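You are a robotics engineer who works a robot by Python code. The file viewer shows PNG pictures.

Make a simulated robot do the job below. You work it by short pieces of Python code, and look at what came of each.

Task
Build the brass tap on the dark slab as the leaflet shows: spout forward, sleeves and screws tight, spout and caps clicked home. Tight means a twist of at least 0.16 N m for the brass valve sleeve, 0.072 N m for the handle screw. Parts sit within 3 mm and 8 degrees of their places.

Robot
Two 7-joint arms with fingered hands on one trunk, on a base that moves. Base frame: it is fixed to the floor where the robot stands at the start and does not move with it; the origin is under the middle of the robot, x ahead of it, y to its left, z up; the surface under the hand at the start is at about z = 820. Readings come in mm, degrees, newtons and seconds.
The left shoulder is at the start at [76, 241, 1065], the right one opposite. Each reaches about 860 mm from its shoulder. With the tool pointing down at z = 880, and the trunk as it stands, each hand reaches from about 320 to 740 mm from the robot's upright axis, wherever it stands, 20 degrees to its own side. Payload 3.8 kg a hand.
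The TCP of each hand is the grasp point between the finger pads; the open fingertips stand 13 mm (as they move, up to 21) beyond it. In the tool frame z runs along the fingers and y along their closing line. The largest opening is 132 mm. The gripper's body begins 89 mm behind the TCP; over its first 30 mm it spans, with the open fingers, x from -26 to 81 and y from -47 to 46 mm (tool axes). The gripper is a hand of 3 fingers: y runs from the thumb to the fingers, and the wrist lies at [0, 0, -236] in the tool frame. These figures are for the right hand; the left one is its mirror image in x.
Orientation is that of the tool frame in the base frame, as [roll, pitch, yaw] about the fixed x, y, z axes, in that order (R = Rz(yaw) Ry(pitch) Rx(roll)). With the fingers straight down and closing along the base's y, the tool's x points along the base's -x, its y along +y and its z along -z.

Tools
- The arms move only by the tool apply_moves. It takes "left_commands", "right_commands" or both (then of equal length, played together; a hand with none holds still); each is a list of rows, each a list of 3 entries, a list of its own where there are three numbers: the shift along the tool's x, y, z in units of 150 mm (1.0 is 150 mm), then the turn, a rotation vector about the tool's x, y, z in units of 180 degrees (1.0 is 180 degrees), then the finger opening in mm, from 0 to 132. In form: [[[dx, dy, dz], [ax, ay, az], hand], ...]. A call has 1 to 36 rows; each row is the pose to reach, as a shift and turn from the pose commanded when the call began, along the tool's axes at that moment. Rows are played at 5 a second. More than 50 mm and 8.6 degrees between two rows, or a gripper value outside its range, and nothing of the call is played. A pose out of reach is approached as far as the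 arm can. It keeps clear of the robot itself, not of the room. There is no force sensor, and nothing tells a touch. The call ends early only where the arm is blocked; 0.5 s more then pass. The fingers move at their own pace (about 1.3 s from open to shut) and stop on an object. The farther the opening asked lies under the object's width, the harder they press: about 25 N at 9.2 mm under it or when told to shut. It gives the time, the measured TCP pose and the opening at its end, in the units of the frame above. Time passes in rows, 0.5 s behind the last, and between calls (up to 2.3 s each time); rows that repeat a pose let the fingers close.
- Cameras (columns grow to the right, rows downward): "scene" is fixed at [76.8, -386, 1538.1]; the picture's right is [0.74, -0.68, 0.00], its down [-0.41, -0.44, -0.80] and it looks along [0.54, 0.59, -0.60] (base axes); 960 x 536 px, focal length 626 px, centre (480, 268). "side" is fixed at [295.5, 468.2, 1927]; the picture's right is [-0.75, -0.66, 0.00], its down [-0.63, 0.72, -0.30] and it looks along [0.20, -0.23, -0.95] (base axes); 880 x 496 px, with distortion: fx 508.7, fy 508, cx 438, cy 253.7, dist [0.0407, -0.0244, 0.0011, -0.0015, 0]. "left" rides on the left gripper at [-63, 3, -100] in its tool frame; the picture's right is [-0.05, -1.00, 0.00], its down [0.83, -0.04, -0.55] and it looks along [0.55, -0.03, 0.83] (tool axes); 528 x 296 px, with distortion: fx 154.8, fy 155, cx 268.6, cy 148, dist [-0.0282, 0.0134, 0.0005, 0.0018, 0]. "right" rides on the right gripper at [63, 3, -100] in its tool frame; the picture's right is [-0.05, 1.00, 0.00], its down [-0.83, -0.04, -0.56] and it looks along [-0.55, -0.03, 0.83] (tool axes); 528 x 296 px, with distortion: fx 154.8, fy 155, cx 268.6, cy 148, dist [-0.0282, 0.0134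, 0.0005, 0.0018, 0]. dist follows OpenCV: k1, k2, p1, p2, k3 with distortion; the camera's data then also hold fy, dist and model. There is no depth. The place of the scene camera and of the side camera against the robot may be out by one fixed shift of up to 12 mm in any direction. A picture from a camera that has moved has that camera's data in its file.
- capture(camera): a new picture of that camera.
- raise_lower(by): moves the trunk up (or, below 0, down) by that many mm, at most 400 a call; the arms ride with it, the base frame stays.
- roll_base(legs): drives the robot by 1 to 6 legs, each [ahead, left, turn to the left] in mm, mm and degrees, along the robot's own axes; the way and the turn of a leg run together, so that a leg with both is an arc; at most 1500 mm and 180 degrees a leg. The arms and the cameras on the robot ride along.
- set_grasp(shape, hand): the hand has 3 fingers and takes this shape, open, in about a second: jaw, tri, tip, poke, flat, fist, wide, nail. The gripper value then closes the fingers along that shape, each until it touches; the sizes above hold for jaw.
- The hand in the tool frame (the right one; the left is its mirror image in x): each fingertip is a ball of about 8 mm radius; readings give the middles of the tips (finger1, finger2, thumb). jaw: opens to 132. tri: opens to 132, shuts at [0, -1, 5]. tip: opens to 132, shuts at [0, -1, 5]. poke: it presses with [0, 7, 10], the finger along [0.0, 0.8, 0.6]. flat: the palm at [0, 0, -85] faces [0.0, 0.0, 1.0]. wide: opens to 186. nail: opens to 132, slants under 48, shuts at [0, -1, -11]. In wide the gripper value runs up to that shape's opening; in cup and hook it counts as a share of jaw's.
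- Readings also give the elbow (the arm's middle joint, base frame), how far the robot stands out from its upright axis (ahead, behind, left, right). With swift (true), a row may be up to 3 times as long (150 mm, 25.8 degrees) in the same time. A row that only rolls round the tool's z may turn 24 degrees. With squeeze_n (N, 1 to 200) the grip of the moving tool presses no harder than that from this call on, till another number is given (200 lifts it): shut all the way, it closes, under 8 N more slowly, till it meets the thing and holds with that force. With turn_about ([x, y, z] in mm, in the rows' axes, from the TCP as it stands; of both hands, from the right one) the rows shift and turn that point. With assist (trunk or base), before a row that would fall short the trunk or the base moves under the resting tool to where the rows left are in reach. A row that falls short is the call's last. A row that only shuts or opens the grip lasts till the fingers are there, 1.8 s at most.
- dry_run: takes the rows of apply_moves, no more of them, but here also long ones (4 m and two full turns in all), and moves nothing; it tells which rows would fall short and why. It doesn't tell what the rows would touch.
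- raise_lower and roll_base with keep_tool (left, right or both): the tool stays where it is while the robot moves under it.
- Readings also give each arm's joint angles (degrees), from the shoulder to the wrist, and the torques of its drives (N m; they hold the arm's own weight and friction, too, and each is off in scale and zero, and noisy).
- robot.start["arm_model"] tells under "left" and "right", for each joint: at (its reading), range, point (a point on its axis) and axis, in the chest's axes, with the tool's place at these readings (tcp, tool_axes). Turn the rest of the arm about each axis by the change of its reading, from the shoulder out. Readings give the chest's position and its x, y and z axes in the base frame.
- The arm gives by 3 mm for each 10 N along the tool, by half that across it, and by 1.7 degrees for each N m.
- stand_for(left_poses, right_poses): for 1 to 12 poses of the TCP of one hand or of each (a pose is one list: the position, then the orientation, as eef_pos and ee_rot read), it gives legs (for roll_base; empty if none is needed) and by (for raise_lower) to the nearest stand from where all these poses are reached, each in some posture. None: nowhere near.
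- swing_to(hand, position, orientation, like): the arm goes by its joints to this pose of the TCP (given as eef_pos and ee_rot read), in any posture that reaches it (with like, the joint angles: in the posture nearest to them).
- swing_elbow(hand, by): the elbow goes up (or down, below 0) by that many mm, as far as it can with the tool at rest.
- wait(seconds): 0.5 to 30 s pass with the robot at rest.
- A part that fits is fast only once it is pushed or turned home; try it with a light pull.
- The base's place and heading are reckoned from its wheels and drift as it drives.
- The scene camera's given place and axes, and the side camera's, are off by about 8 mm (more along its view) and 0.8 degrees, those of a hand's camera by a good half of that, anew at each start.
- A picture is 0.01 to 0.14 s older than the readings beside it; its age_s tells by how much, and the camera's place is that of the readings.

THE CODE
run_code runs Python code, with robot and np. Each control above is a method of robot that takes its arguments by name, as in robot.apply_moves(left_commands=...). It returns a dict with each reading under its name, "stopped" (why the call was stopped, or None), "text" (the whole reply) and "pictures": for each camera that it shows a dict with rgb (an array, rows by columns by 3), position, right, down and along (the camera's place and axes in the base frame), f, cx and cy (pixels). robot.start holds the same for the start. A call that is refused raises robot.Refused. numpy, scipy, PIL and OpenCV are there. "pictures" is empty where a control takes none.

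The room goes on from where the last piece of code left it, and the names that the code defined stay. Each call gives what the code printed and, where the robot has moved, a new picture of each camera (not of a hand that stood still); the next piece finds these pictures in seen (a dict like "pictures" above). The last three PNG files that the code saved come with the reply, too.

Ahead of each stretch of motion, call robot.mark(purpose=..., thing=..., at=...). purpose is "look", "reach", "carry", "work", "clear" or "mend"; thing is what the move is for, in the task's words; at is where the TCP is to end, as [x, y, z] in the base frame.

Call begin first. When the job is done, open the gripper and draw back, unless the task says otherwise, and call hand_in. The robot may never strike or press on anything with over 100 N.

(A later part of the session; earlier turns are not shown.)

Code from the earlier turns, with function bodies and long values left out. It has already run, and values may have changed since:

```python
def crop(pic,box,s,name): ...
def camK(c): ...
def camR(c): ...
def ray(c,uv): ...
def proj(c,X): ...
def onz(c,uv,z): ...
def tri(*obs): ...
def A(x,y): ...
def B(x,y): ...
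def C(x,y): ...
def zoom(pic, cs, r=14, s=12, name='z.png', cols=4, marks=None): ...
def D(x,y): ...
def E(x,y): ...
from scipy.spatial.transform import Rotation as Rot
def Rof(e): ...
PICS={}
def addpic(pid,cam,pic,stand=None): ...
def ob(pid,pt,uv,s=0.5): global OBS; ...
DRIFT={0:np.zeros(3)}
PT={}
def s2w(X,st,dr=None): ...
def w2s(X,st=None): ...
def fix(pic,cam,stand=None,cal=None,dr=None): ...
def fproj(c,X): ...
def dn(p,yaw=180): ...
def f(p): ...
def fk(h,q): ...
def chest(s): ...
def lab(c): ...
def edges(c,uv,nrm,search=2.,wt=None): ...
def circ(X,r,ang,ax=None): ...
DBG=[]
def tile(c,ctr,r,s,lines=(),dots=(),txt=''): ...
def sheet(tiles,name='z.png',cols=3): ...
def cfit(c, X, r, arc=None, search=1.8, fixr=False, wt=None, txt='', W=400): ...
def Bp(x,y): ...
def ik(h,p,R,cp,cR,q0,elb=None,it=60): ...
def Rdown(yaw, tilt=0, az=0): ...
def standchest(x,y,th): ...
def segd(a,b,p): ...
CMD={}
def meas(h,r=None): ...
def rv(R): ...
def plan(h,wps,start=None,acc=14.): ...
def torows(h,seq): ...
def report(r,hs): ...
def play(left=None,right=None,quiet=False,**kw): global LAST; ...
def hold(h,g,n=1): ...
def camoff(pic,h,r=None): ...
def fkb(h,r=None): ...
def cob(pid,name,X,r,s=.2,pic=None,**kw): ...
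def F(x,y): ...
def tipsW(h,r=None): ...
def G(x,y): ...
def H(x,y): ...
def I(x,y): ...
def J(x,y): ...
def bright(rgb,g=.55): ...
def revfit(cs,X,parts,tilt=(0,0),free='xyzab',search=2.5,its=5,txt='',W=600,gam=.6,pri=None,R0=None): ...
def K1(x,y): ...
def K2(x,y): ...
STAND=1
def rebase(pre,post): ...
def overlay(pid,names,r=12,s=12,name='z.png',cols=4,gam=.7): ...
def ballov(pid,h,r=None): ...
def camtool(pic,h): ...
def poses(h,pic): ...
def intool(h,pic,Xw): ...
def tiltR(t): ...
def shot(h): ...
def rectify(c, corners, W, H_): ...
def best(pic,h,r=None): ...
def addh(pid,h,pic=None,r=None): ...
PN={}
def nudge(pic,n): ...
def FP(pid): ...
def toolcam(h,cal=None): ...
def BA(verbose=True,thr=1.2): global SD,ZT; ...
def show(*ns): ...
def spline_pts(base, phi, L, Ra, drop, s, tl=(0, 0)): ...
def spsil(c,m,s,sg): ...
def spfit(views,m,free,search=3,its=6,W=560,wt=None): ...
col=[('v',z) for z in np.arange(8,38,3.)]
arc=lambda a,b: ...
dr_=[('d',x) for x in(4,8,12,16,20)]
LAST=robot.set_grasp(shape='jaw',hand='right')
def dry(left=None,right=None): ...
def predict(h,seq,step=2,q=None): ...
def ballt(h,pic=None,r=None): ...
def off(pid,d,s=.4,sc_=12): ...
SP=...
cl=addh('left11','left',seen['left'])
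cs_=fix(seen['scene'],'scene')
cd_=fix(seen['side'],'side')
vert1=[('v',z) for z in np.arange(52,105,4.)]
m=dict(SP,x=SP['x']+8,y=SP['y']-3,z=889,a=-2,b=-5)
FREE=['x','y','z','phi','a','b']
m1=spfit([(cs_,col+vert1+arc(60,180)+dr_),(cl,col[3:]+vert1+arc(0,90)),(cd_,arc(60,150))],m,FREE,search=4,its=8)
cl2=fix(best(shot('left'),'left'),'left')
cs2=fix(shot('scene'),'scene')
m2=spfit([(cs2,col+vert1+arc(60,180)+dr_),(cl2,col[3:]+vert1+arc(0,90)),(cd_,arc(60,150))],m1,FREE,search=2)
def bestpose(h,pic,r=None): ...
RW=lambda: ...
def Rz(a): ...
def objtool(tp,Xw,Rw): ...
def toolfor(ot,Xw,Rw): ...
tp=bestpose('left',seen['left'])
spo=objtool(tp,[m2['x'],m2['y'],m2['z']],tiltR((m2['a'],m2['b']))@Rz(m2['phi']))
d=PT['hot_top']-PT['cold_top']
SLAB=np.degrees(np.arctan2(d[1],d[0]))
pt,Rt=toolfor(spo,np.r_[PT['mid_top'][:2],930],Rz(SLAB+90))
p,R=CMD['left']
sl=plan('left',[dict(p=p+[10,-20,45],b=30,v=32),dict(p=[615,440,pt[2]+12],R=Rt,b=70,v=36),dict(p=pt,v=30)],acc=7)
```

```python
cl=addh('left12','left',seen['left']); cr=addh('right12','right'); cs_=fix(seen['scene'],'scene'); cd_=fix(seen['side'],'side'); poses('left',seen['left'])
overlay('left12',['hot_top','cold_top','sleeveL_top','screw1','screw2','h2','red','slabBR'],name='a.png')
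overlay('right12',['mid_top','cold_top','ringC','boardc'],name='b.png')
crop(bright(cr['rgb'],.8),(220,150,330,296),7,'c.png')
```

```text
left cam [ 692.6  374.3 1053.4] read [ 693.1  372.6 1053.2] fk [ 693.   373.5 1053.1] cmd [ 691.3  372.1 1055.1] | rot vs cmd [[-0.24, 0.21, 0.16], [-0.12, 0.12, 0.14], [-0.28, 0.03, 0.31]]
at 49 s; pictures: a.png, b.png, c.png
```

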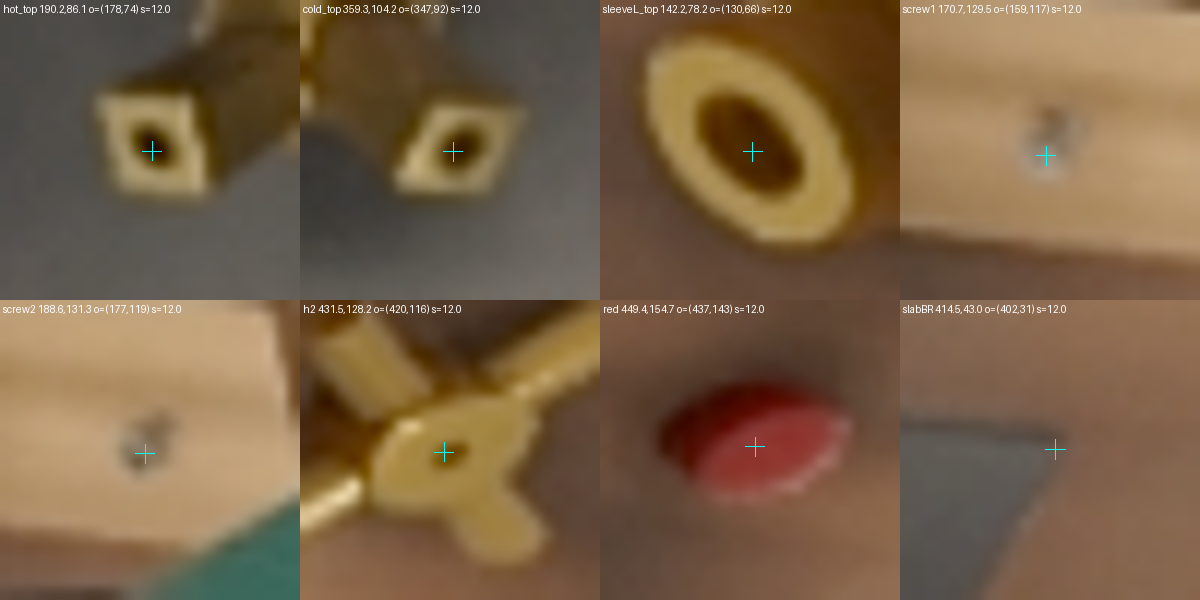

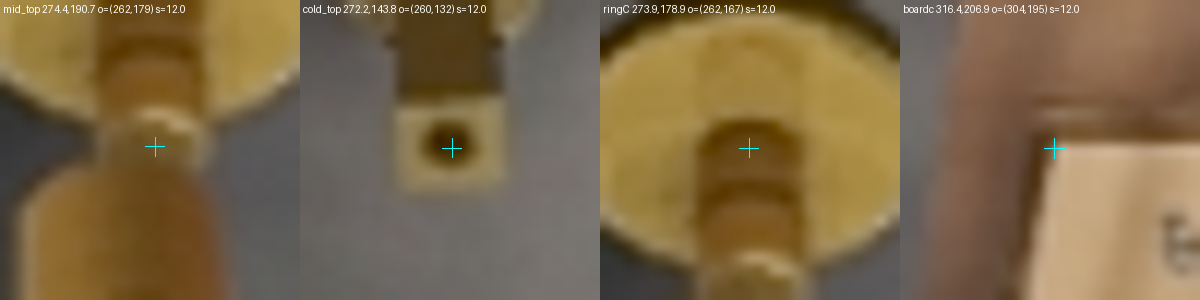

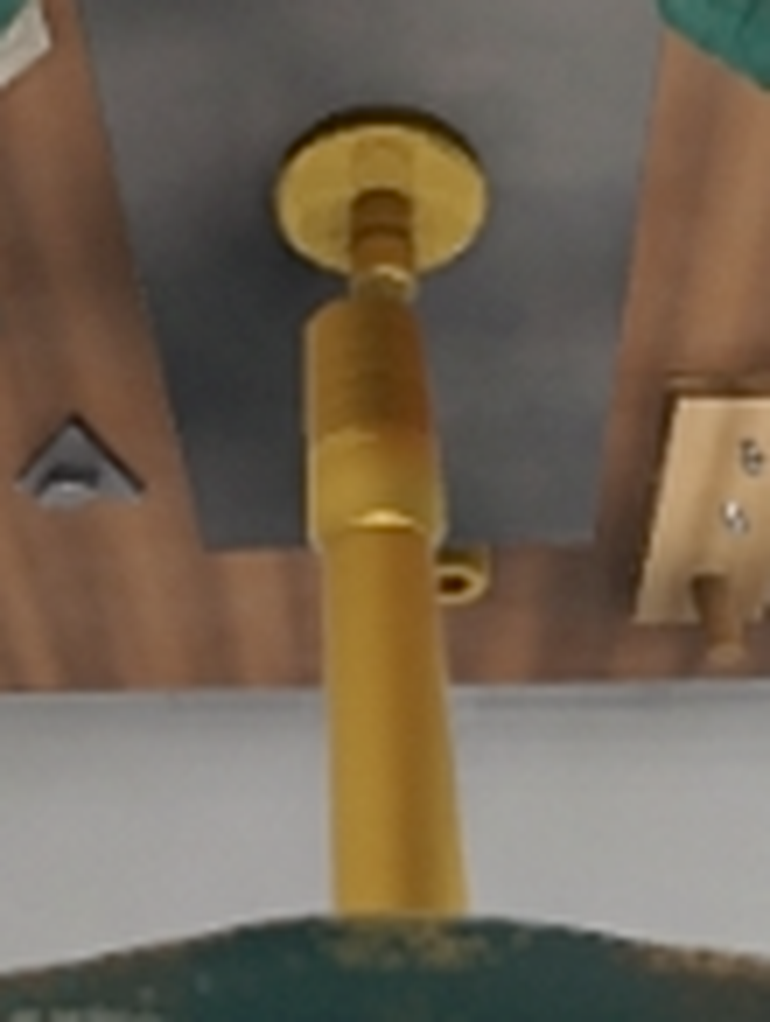

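```python
off('left12',{'hot_top':(1,-5,.3),'cold_top':(8,-2,.3),'sleeveL_top':(-2,-9,.3),'screw1':(0,0,.6),'screw2':(-1,-2,.6),'h2':(6,2),'red':(14,8,.6),'slabBR':(12,-12,.8)})
off('right12',{'mid_top':(-2,-2),'cold_top':(-3,-4,.3),'boardc':(-3,-5)})
DBG.clear(); cob('left12','ringC',PT['ringC'],26,arc=(50,310),wt=(-1,-1,0),s=.6,W=560)
BA(); show('hot_top','mid_top','cold_top')
cl=FP('left12');cr=FP('right12');cs_=fix(seen['scene'],'scene'); cd_=fix(seen['side'],'side')
m=dict(SP,x=PT['mid_top'][0]+4,y=PT['mid_top'][1],z=929,a=0,b=-1)
col0=[('v',z) for z in np.arange(2,38,2.)]
m3=spfit([(cs_,col0+vert1+arc(60,180)+dr_),(cl,col[3:]+vert1+arc(0,90)),(cd_,arc(40,150)),(cr,col0+vert1)],m,FREE,search=3,its=8)
sheet(DBG,'a.png',3); DBG.clear()
cp_=[('side',13.9,2,13.9,38,1,None),('side',13.9,2,13.9,38,-1,None),(13.9,0,(125,235),None)]
print(revfit([cs_,cr,cl],[m3['x'],m3['y'],m3['z']],[cp_,cp_,cp_],tilt=(m3['a'],m3['b']),free='xyz',search=1.2,W=400)); sheet(DBG,'b.png')
```

```text
left12 ringC [276.2  82.9] [686.7 373.  887.9] 25.78 0.14
scene [-3.66, -0.12, -1.67, -0.38, 0.72, -0.34] sd [1.86, 1.65, 1.24, 0.1, 0.12, 0.07]
side [3.44, 5.12, -3.75, -0.13, -0.21, 0.26] sd [2.54, 2.39, 1.66, 0.12, 0.13, 0.11]
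left [-1.13, -1.84, 8.18, -0.01, -0.2, -0.47] sd [0.43, 0.47, 0.55, 0.13, 0.1, 0.09]
right [-1.84, 1.09, -1.2, -0.35, -0.08, 0.36] sd [0.33, 0.3, 0.45, 0.06, 0.08, 0.09]
ZT 821.2 0.8 {1: [-4.24, -1.0, 0.09]} chi2 192 n 334
  res scene0 slabFL [-0.4  1.3]
  res side0 slabFL [-1.7 -0.4]
  res right0 blkb [-1.5 -0.2]
  res right0 triC [-1.4 -1.4]
hot_top w [672.  482.9 942.5] sd [0.9 0.8 0.6] stand [676.8 483.1 942.5]
mid_top w [686.6 373.6 915.2] sd [0.7 0.7 0.6] stand [691.2 373.8 915.2]
cold_top w [701.2 264.3 942.4] sd [0.6 0.7 0.6] stand [705.6 264.5 942.4]
{'x': 690.8, 'y': 375.1, 'z': 927.2, 'phi': 188.2, 'L': 138.8, 'Ra': 50.4, 'rt': 10.2, 'rc': 13.9, 'a': -0.0, 'b': -1.3} 0.25
(array([690.7, 375.3, 927.9,  -0. ,  -1.3]), 0.17)
at 49 s; pictures: a.png, b.png
```

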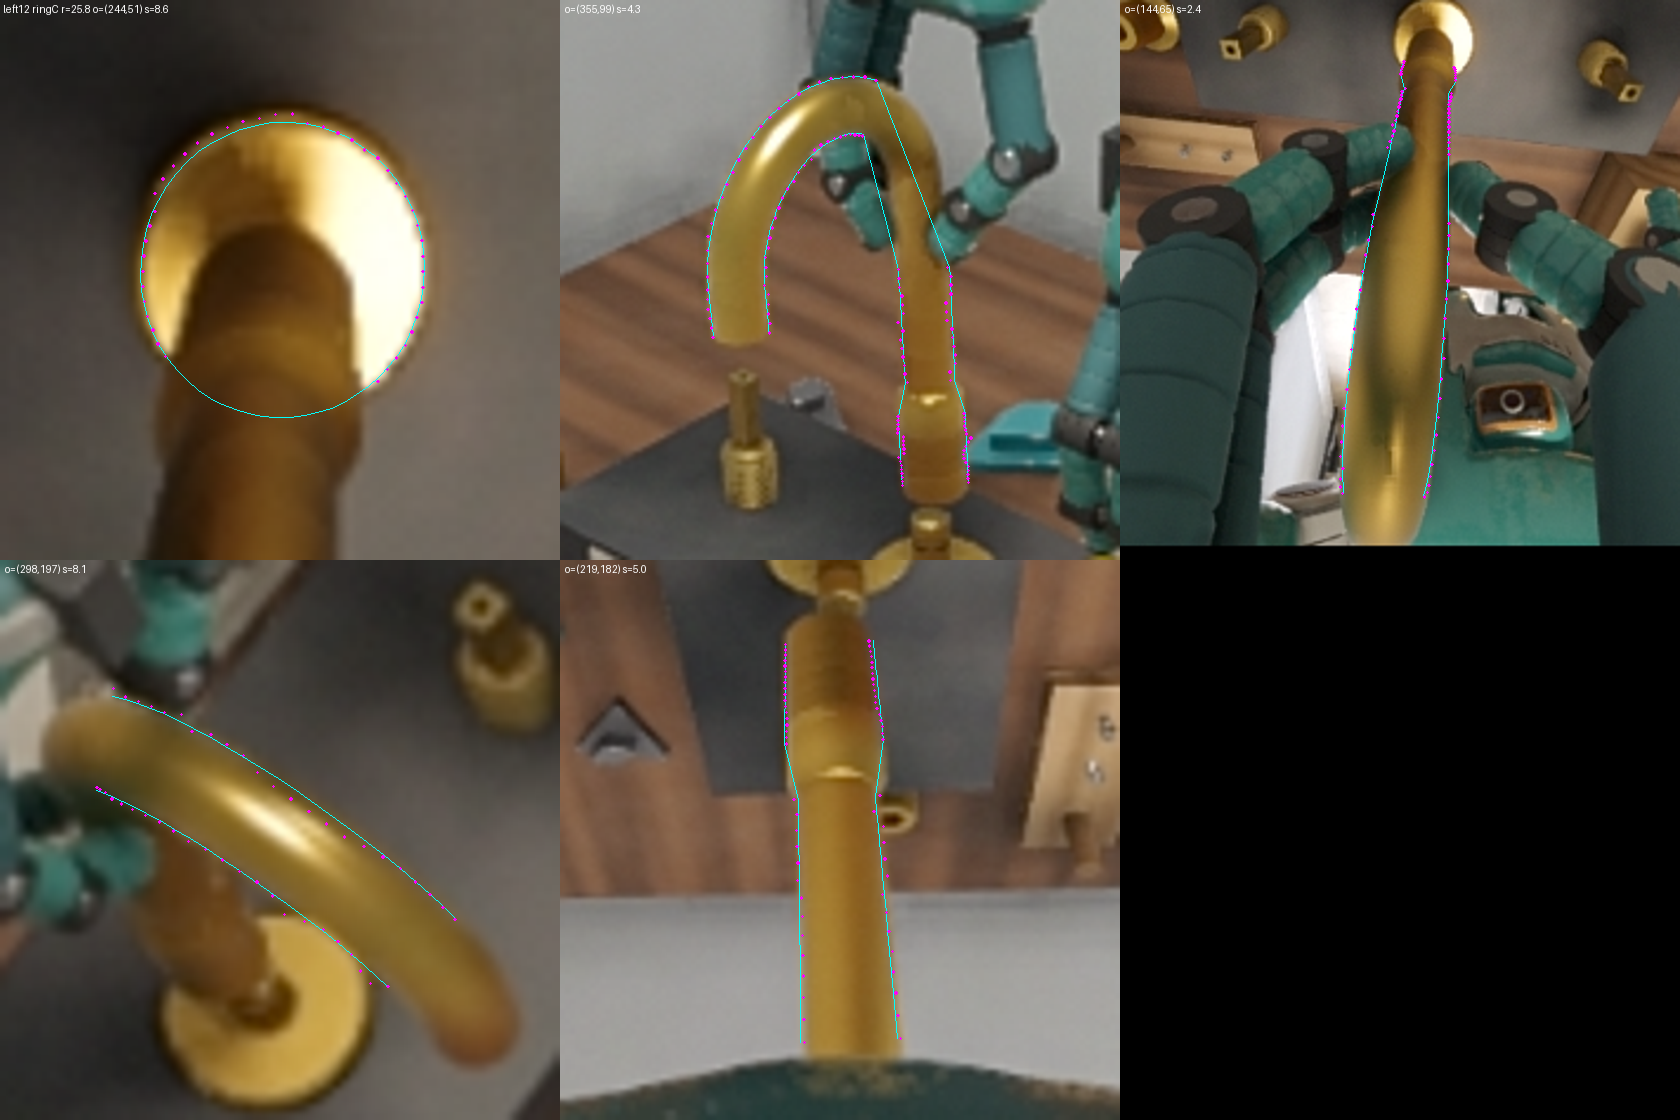

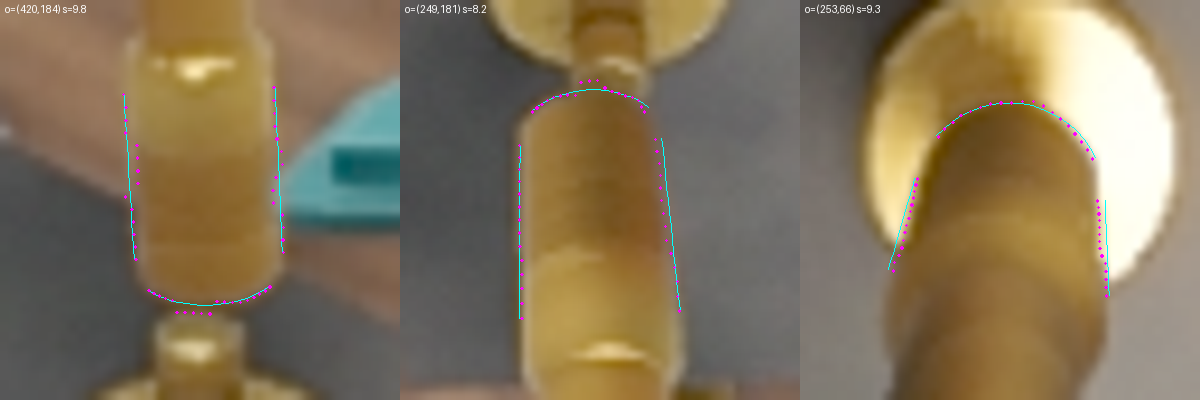

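```python
def delta(h,X0,X1,dR=np.eye(3),base=None):
    p,R=CMD[h] if base is None else base
    return w2s(X1)+dR@(p-w2s(X0)),dR@R
p1,R1=delta('left',[690.8,375.2,927.6],np.r_[PT['mid_top'][:2],918],Rz(-.5)@tiltR((0,1.3)))
r=play(plan('left',[dict(p=p1,R=R1,v=6)],acc=5))
def spnow(m,W=400):
    DBG.clear(); cl=fix(best(shot('left'),'left'),'left'); cr=fix(nudge(best(shot('right'),'right'),PN['right12']),'right'); cs_=fix(shot('scene'),'scene'); cd_=fix(shot('side'),'side')
    m=spfit([(cs_,col0+vert1+arc(60,180)+dr_),(cl,col[3:]+vert1+arc(0,90)),(cd_,arc(40,150)),(cr,col0+vert1)],m,FREE,search=2.5,its=7,W=W)
    print(revfit([cs_,cr,cl],[m['x'],m['y'],m['z']],[cp_,cp_,cp_],tilt=(m['a'],m['b']),free='xyz',search=1.2,W=W)); sheet(DBG,'a.png',4); return m
m4=spnow(dict(m3,x=686.6,y=373.6,z=918,b=0)); print(PT['mid_top'])
```

```text
left t=50.1 p=[ 689.8  372.2 1044.5] err=[-0.1  1.6 -1.1] rerr=[-0.22, 0.02, 0.34] w=10.9 elb=[500.7, 564.0, 1221.4]
   q=[136.9, 63.6, -84.0, 87.1, -63.3, 104.7, -31.8] tips=[[-12.0, 10.5, 4.1], [12.1, 13.9, 6.4], [-0.2, -13.1, 3.7]]
   tq=[13.99, 2.12, 6.62, -2.1, 0.06, 0.27, -0.01]
{'x': 687.3, 'y': 374.0, 'z': 918.2, 'phi': 188.8, 'L': 138.8, 'Ra': 50.4, 'rt': 10.2, 'rc': 13.9, 'a': -0.0, 'b': -1.0} 0.25
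(array([687.3, 373.7, 917.9,  -0. ,  -1. ]), 0.17)
[686.6 373.6 915.2]
at 50 s; pictures: scene, left, side, a.png
```

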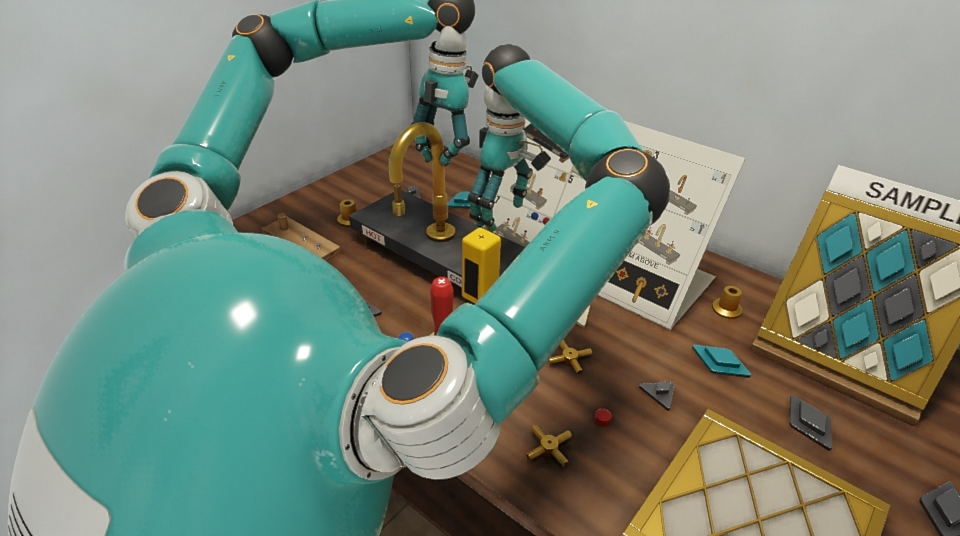

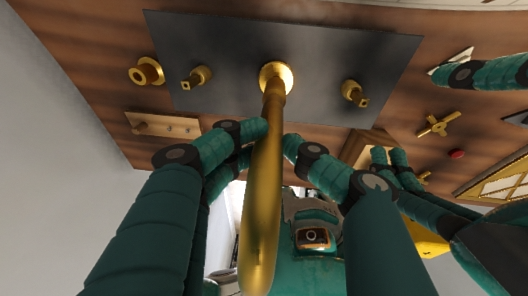

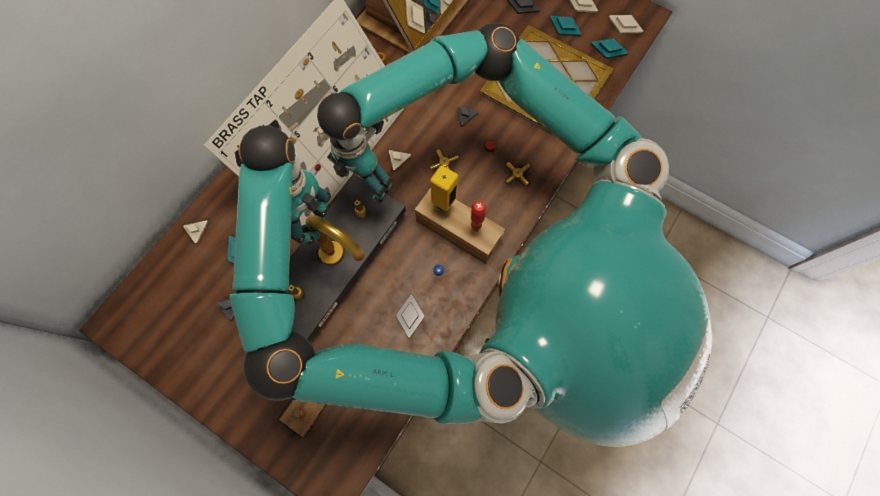

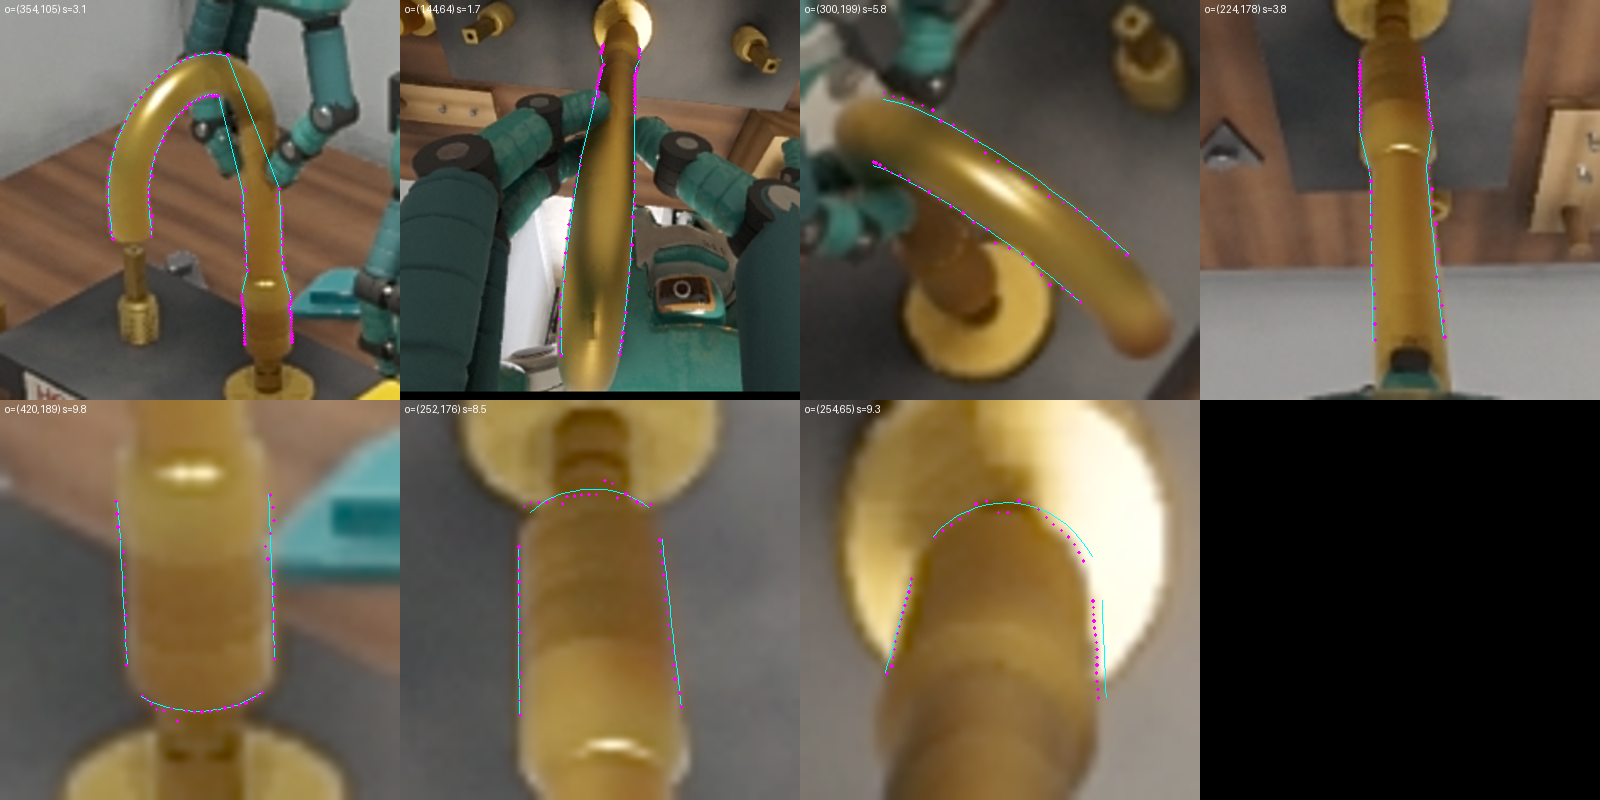

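```python
p1,R1=delta('left',[687.3,373.9,918],np.r_[PT['mid_top'][:2],917],Rz(-.9)@tiltR((0,.7)))
r=play(plan('left',[dict(p=p1,R=R1,v=2,w=2,b=0),dict(p=p1+[0,0,-15],v=4)],acc=4))
m5=spnow(dict(m4,x=686.6,y=373.6,z=902,b=0))
```

```text
left t=52.2 p=[ 691.   371.6 1029.8] err=[0.3 1.3 0.2] rerr=[-0.13, 0.04, 0.32] w=10.6 elb=[504.6, 564.3, 1215.5]
   q=[135.3, 63.3, -84.2, 87.7, -63.9, 103.9, -32.5] tips=[[-12.0, 10.5, 4.1], [12.1, 13.9, 6.4], [-0.2, -13.1, 3.7]]
   tq=[14.0, 3.24, 6.5, -1.89, 0.07, 0.22, 0.0]
{'x': 686.1, 'y': 373.6, 'z': 903.7, 'phi': 187.3, 'L': 138.8, 'Ra': 50.4, 'rt': 10.2, 'rc': 13.9, 'a': 0.1, 'b': 0.1} 0.23
(array([686.2, 373.8, 903.3,   0.1,   0.1]), 0.22)
at 52 s; pictures: scene, left, side, a.png
```

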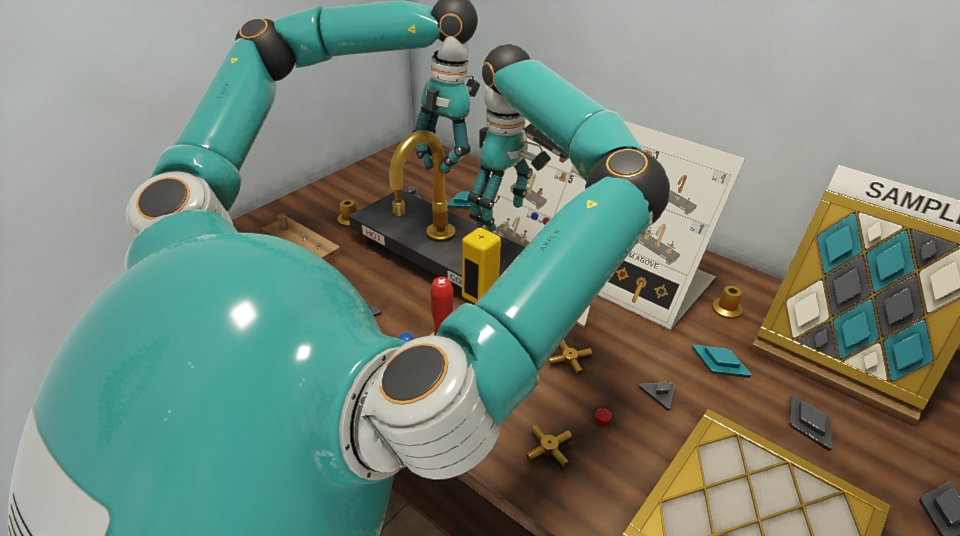

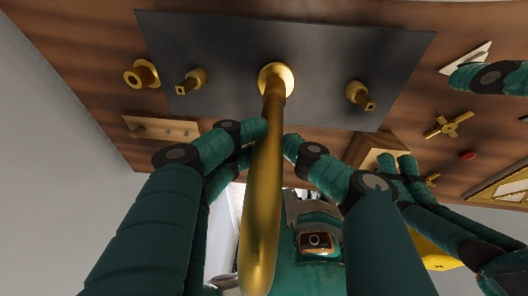

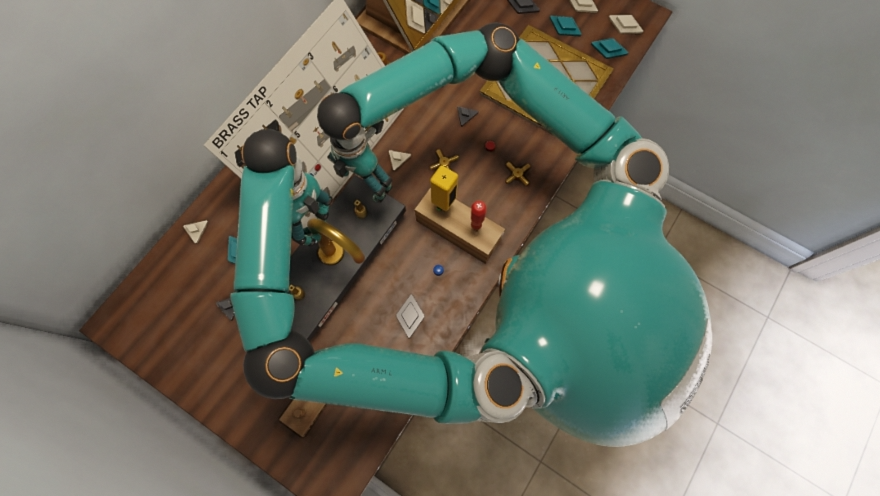

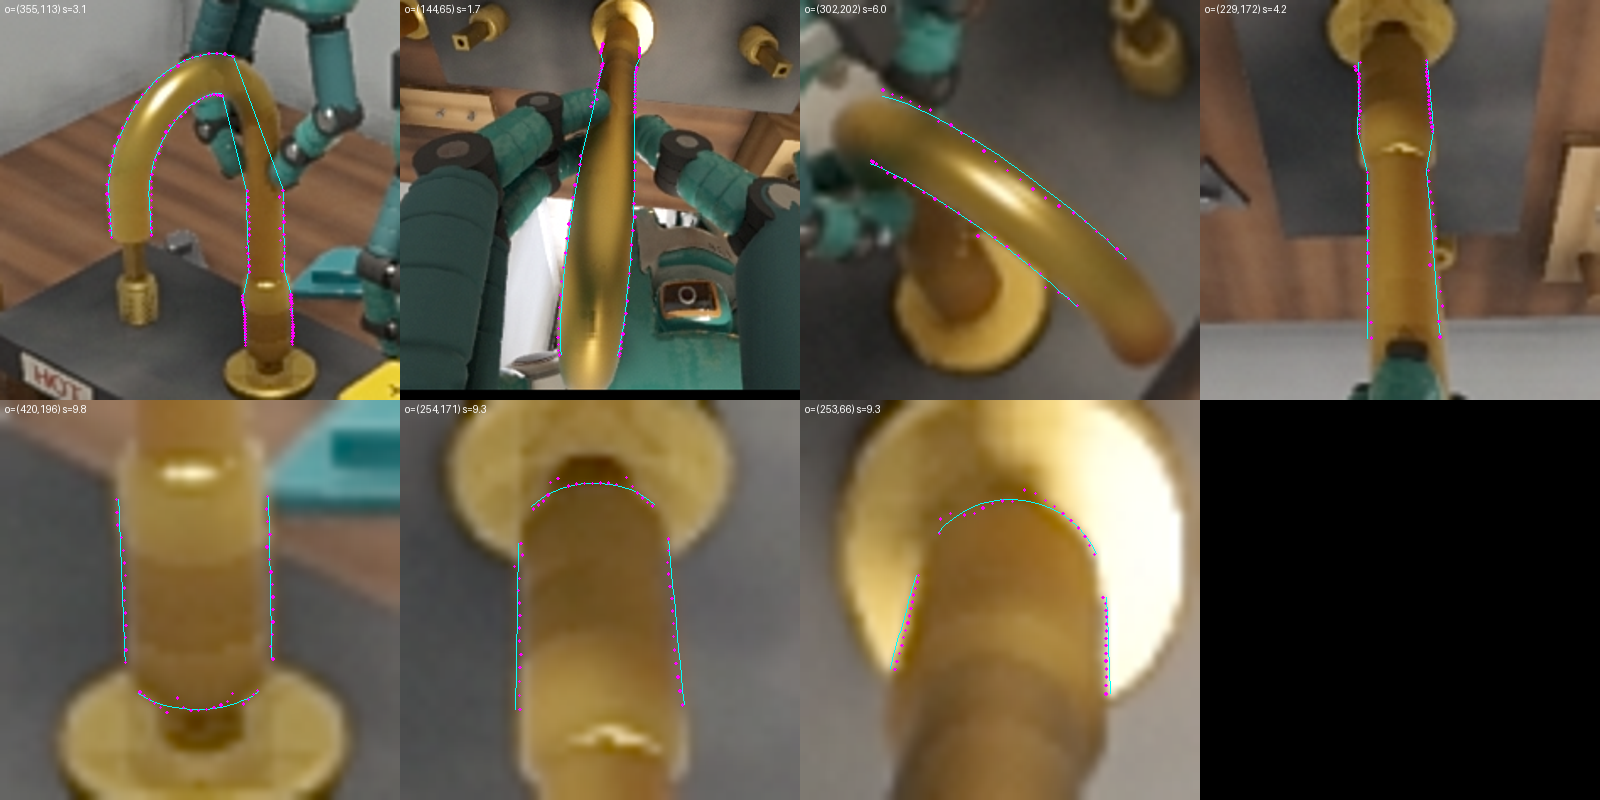

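```python
robot.mark(purpose='work',thing='spout',at=[691,371,1015])
p,R=CMD['left']
r=play(plan('left',[dict(p=p+[0,0,-20.5],v=4)],acc=4)+[(p+[0,0,-20.5],R,0)])
m6=spnow(dict(m5,z=890))
```

```text
left t=53.9 p=[ 692.5  371.9 1016.2] err=[1.8 1.6 7.1] rerr=[0.11, -0.23, 0.4] w=11.7 elb=[507.2, 566.9, 1207.0]
   q=[133.8, 63.5, -84.2, 88.9, -65.0, 102.3, -32.0] tips=[[-12.0, 10.5, 4.1], [12.1, 13.9, 6.4], [-0.2, -13.1, 3.7]]
   tq=[8.39, -0.91, 2.94, -0.2, 0.59, -0.88, 0.02]
{'x': 685.4, 'y': 373.2, 'z': 890.7, 'phi': 186.9, 'L': 138.8, 'Ra': 50.4, 'rt': 10.2, 'rc': 13.9, 'a': -0.1, 'b': 0.8} 0.22
(array([685.6, 373.4, 891.3,  -0.1,   0.8]), 0.21)
at 54 s; pictures: scene, left, side, a.png
```

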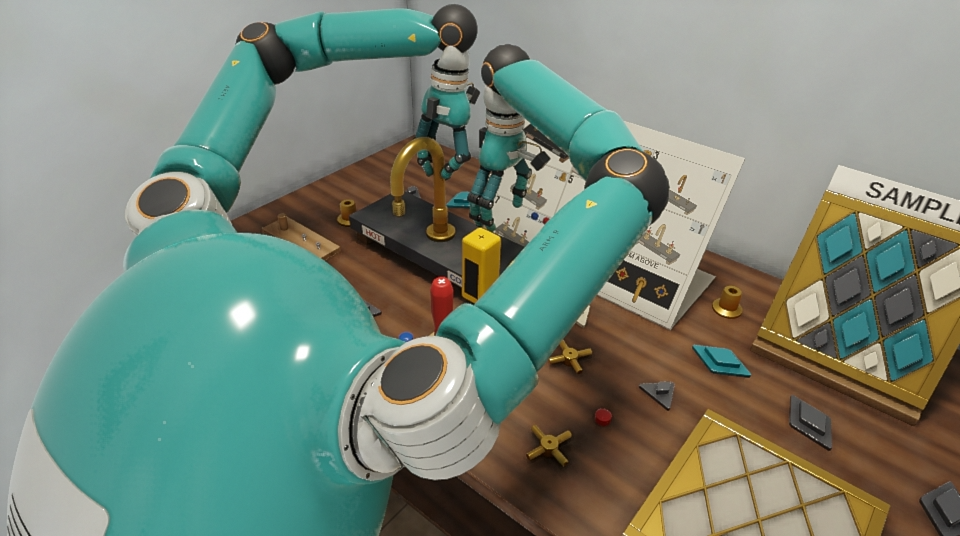

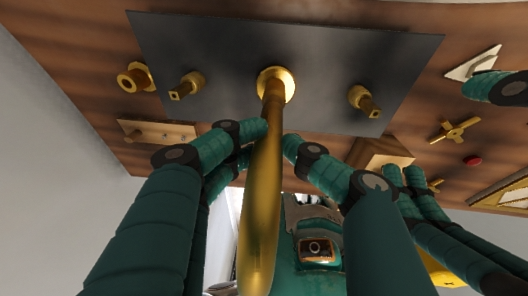

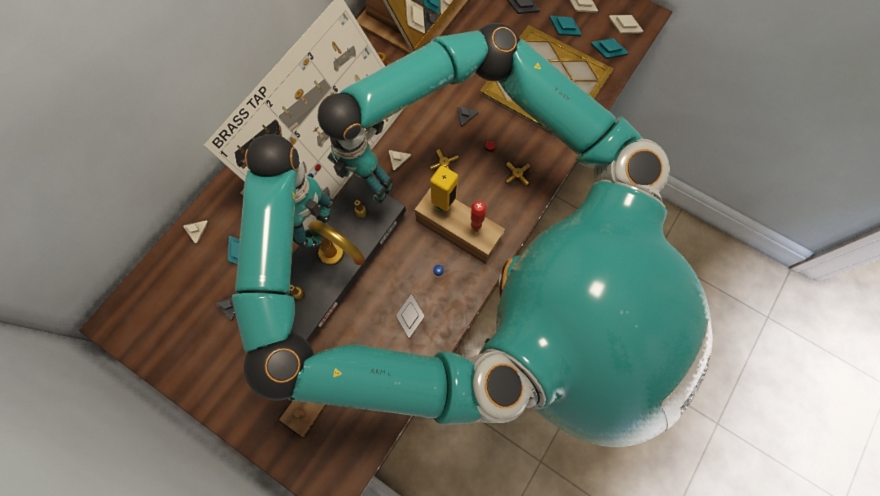

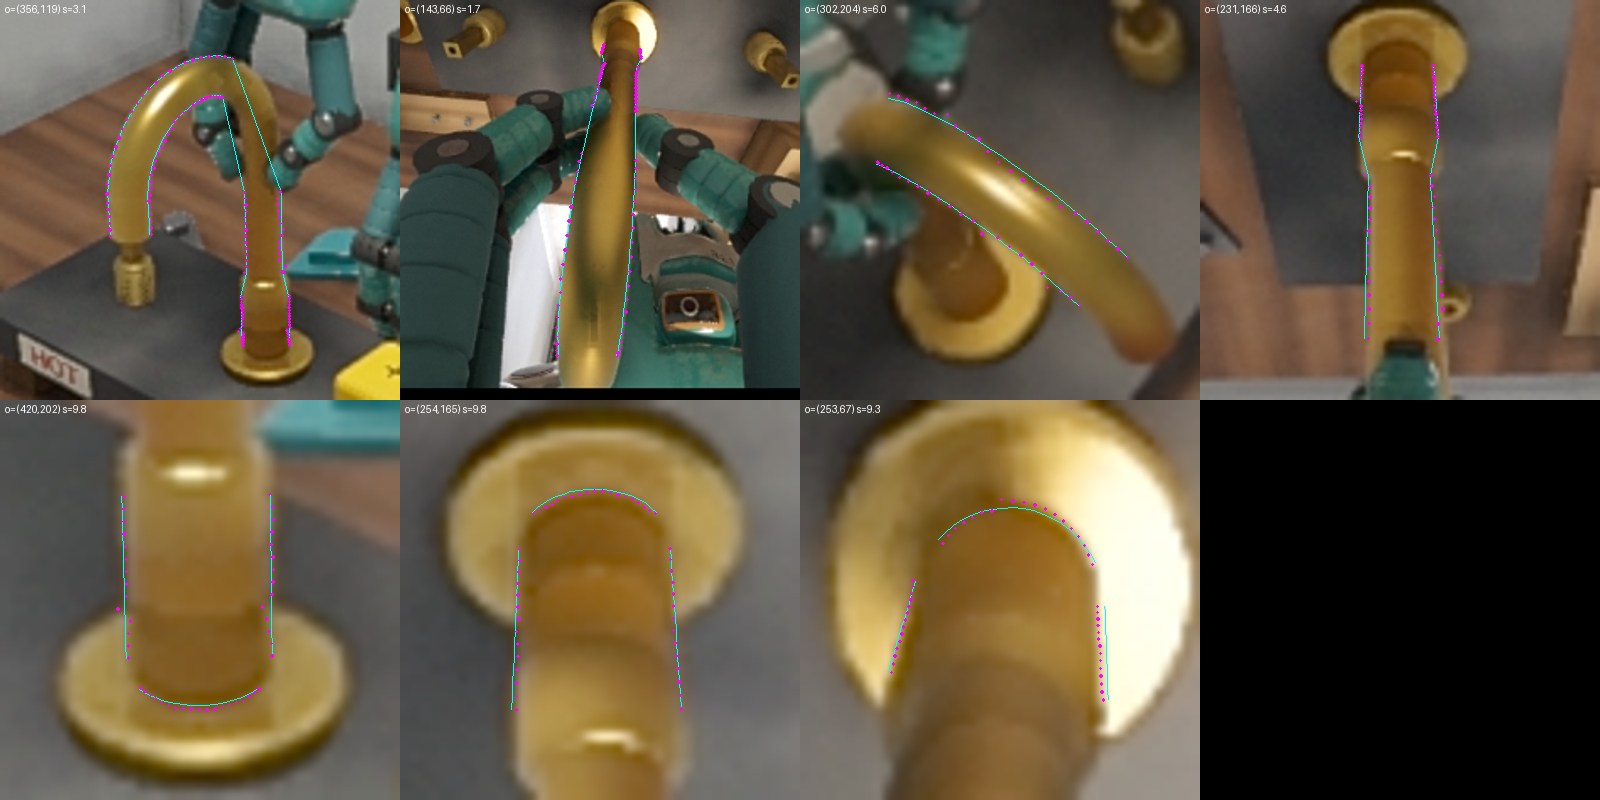

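```python
p,R=CMD['left']
r=play(plan('left',[dict(p=p+[0,0,10.5],v=4)],acc=4))
m7=spnow(dict(m6,z=891))
```

```text
left t=54.9 p=[ 691.8  371.7 1017.8] err=[ 1.1  1.4 -1.8] rerr=[-0.06, 0.26, 0.31] w=11.1 elb=[507.2, 566.9, 1207.0]
   q=[133.9, 63.5, -84.1, 88.6, -64.7, 102.8, -32.2] tips=[[-12.0, 10.5, 4.1], [12.1, 13.9, 6.4], [-0.2, -13.1, 3.7]]
   tq=[16.54, 3.76, 8.59, -2.72, 0.09, 0.56, -0.05]
{'x': 685.3, 'y': 373.6, 'z': 890.7, 'phi': 187.3, 'L': 138.8, 'Ra': 50.4, 'rt': 10.2, 'rc': 13.9, 'a': -0.1, 'b': 0.8} 0.28
(array([685.3, 373.8, 891. ,  -0.1,   0.8]), 0.26)
at 55 s; pictures: scene, side, a.png
```

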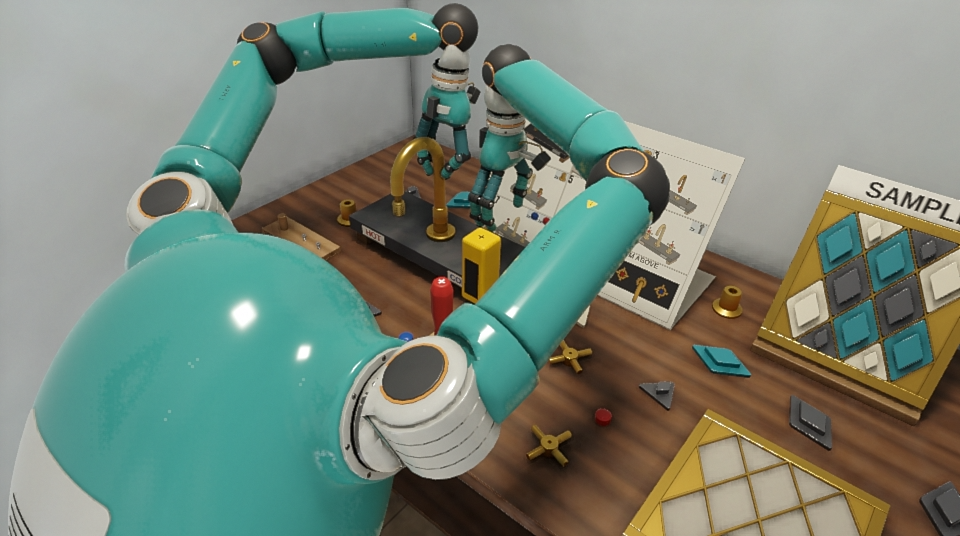

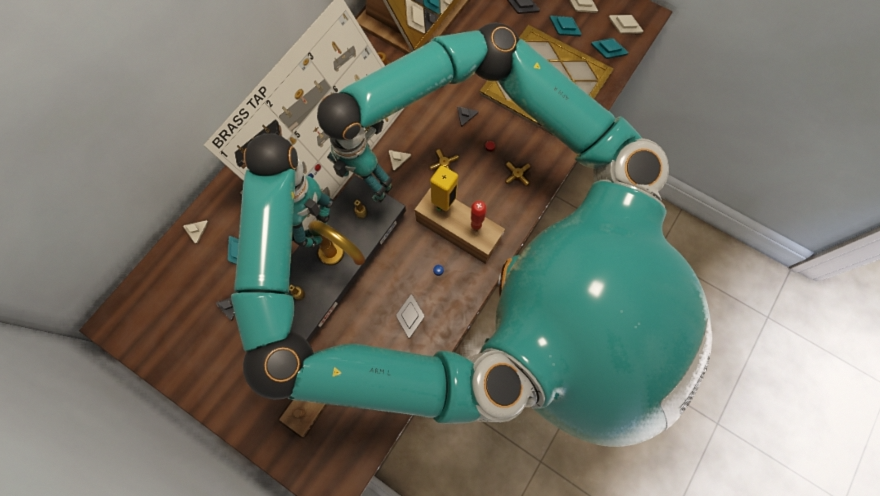

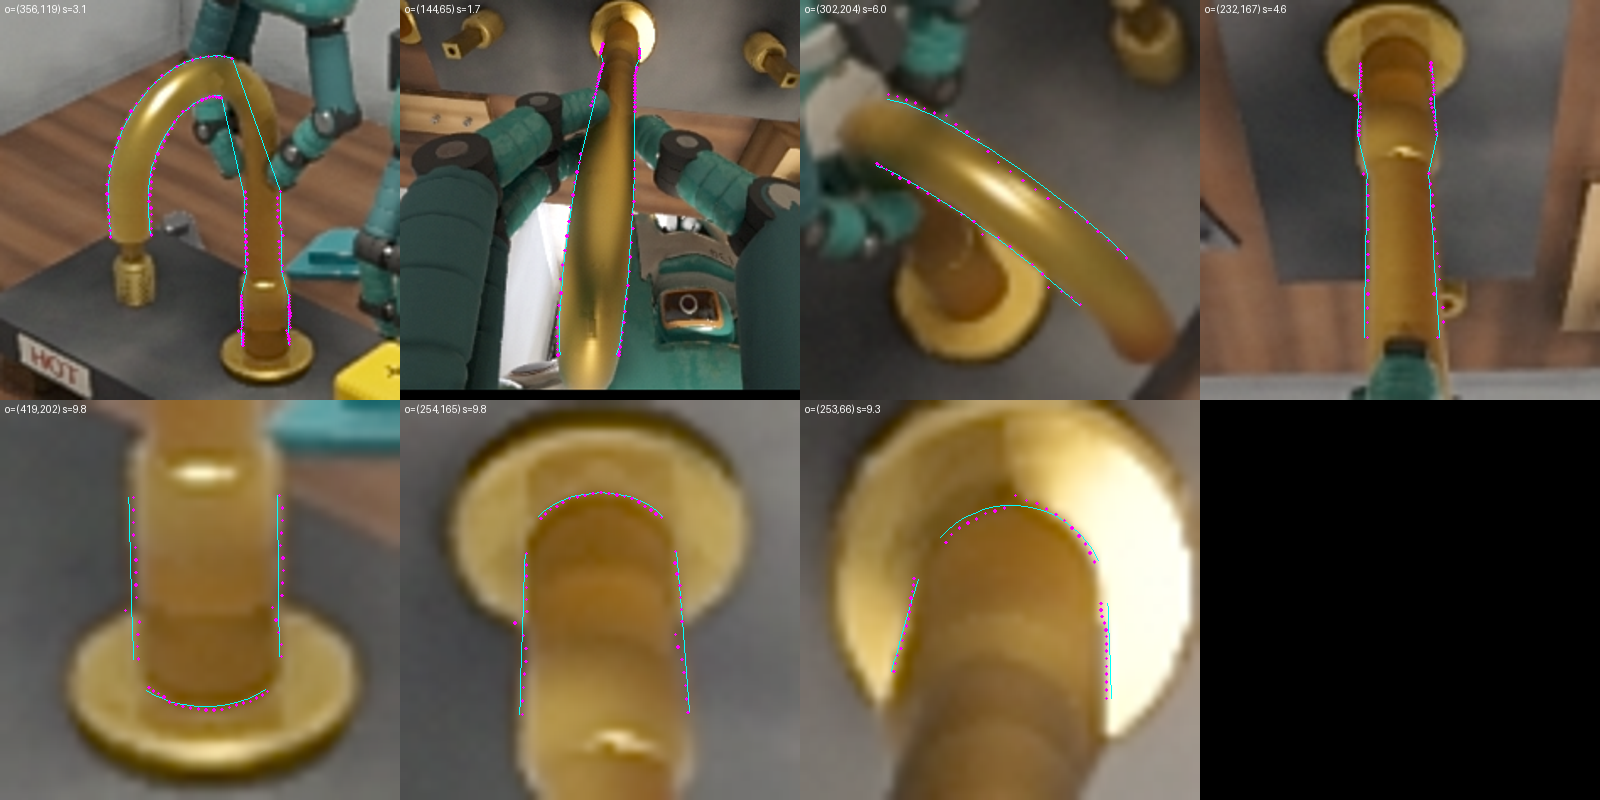

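```python
cr=fix(nudge(best(shot('right'),'right'),PN['right12']),'right'); cs_=fix(shot('scene'),'scene'); cd_=fix(shot('side'),'side'); DBG.clear()
rp=[(27.3,-2.5,[(70,290)],(-1,-1,0)),(25.2,0,[(-65,-40)],(-1,-1,0)),(25.2,0,[(40,65)],(-1,-1,0))]
print(revfit([cr,cs_],[686.6,373.6,889.5],[rp,rp],free='z',search=1.2,W=600))
def avg(cam,n=6):
    ps=[shot(cam) for _ in range(n)]; q=dict(ps[0]); q['rgb']=np.mean([p['rgb'] for p in ps],0).astype(np.uint8); return q
a=avg('right'); b=avg('scene')
DBG.append(tile(a,(274,178),18,16)); DBG.append(tile(b,(440,230),18,16)); sheet(DBG,'a.png',2)
```

```text
(array([686.6, 373.6, 890.2,   0. ,   0. ]), 0.2)
at 55 s; pictures: a.png
```

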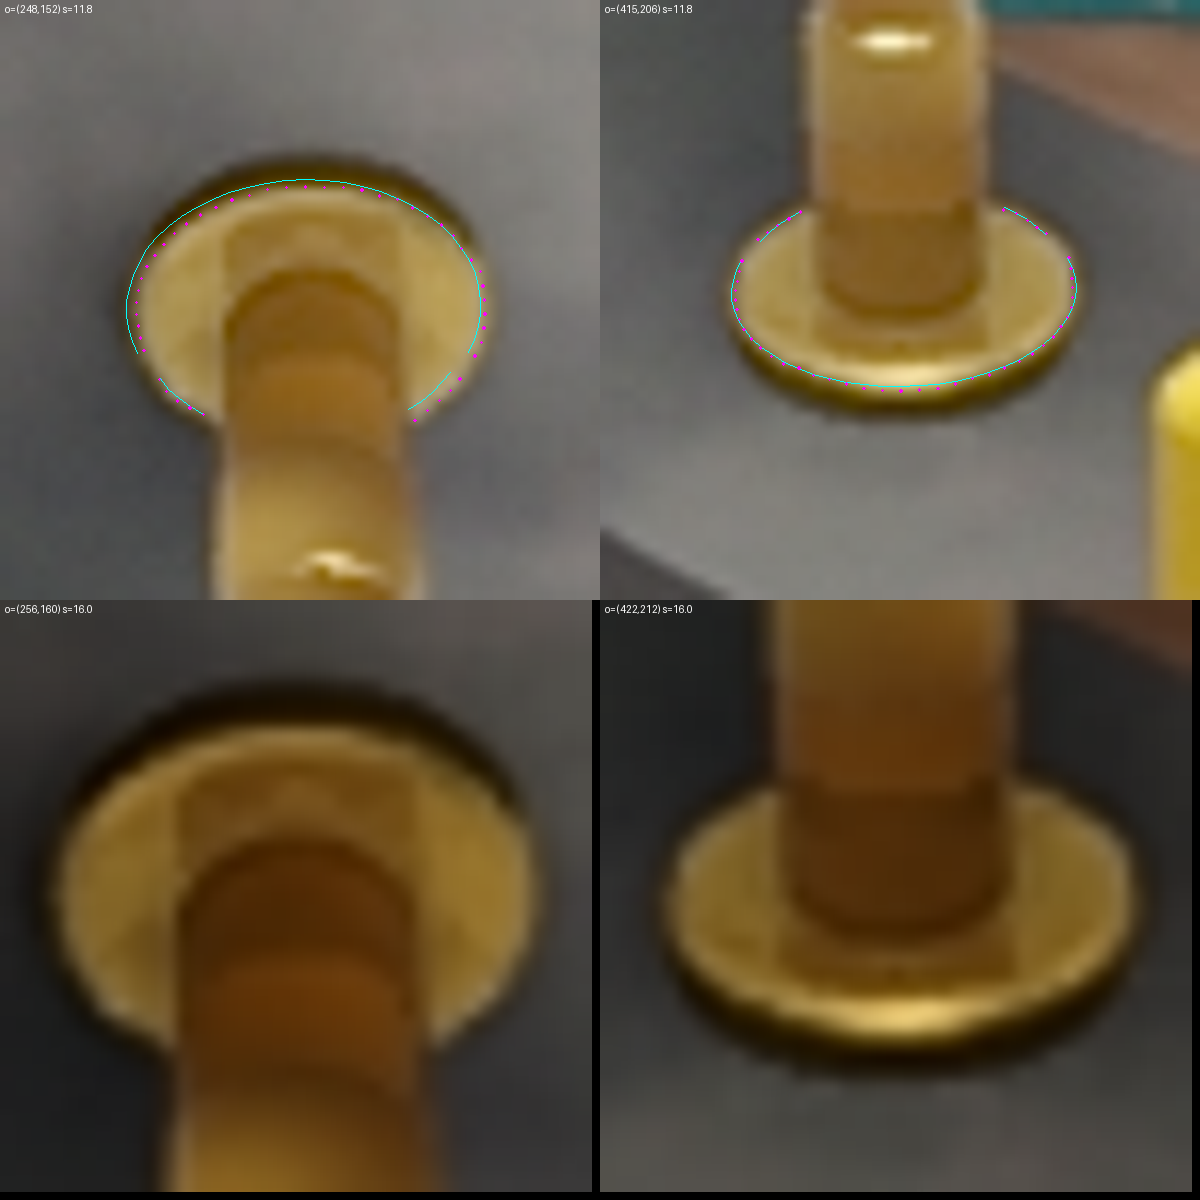

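```python
sc=FP('scene9'); sd=FP('side9')
crop(PICS['scene9']['pic'],(660,140,960,440),4,'a.png'); crop(PICS['side0']['pic'],(340,0,480,120),8,'b.png')
for n,uv,z in[('board FL bottom',(753,349),821),('board FR bottom',(917,424),821),('leaf back',(715.7,275.5),821),('leaf BR',(671,328.4),821)]: print(n,w2s(onz(sc,uv,z)))
print('board FL side',w2s(onz(sd,(419,60),830)))
def onx(c,uv,x):
    o,v=ray(c,uv); return o+v*(x-o[0])/v[0]
tr=toolcam('right')
for n,uv,x in[('thumb PIP outer',(128,187),11),('thumb PIP ctr',(148,182),11),('thumb DIP ctr',(196,146),10),('fing PIP ctr',(403,152),23),('fing PIP outer',(429,159),23),('fing DIP',(355,122),22)]: print(n,onx(tr,uv,x))
# camera housing of the right hand, from scene and side pictures
pT,RT=meas('right'); 
def wire(c,pts): return fproj(c,s2w(pT+np.array(pts,float)@RT.T,1)[0])
bx=[[81,-15,-89],[81,15,-89],[81,15,-119],[81,-15,-119],[81,-15,-89]]; ax=[[0,0,0],[0,0,-236]]; body=[[-28,-47,-89],[28,-47,-89],[28,47,-89],[-28,47,-89],[-28,-47,-89]]
sheet([tile(c,wire(c,[[20,0,-110]])[0],70,4.2,[wire(c,bx),wire(c,ax),wire(c,body)]) for c in(sc,sd)],'c.png')
```

```text
board FL bottom [ 909.2 -156.4  821. ]
board FR bottom [ 942.1 -392.8  821. ]
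leaf back [1040.5  -11.9  821. ]
leaf BR [851.9 -38.  821. ]
board FL side [ 905.6 -149.8  830. ]
thumb PIP outer [ 11.  -67.9 -52.7]
thumb PIP ctr [ 11.  -59.9 -50. ]
thumb DIP ctr [ 10.  -48.9 -17.9]
fing PIP ctr [ 23.   54.  -51.6]
fing PIP outer [ 23.   60.  -56.6]
fing DIP [ 22.   49.6 -19.9]
at 55 s; pictures: a.png, b.png, c.png
```

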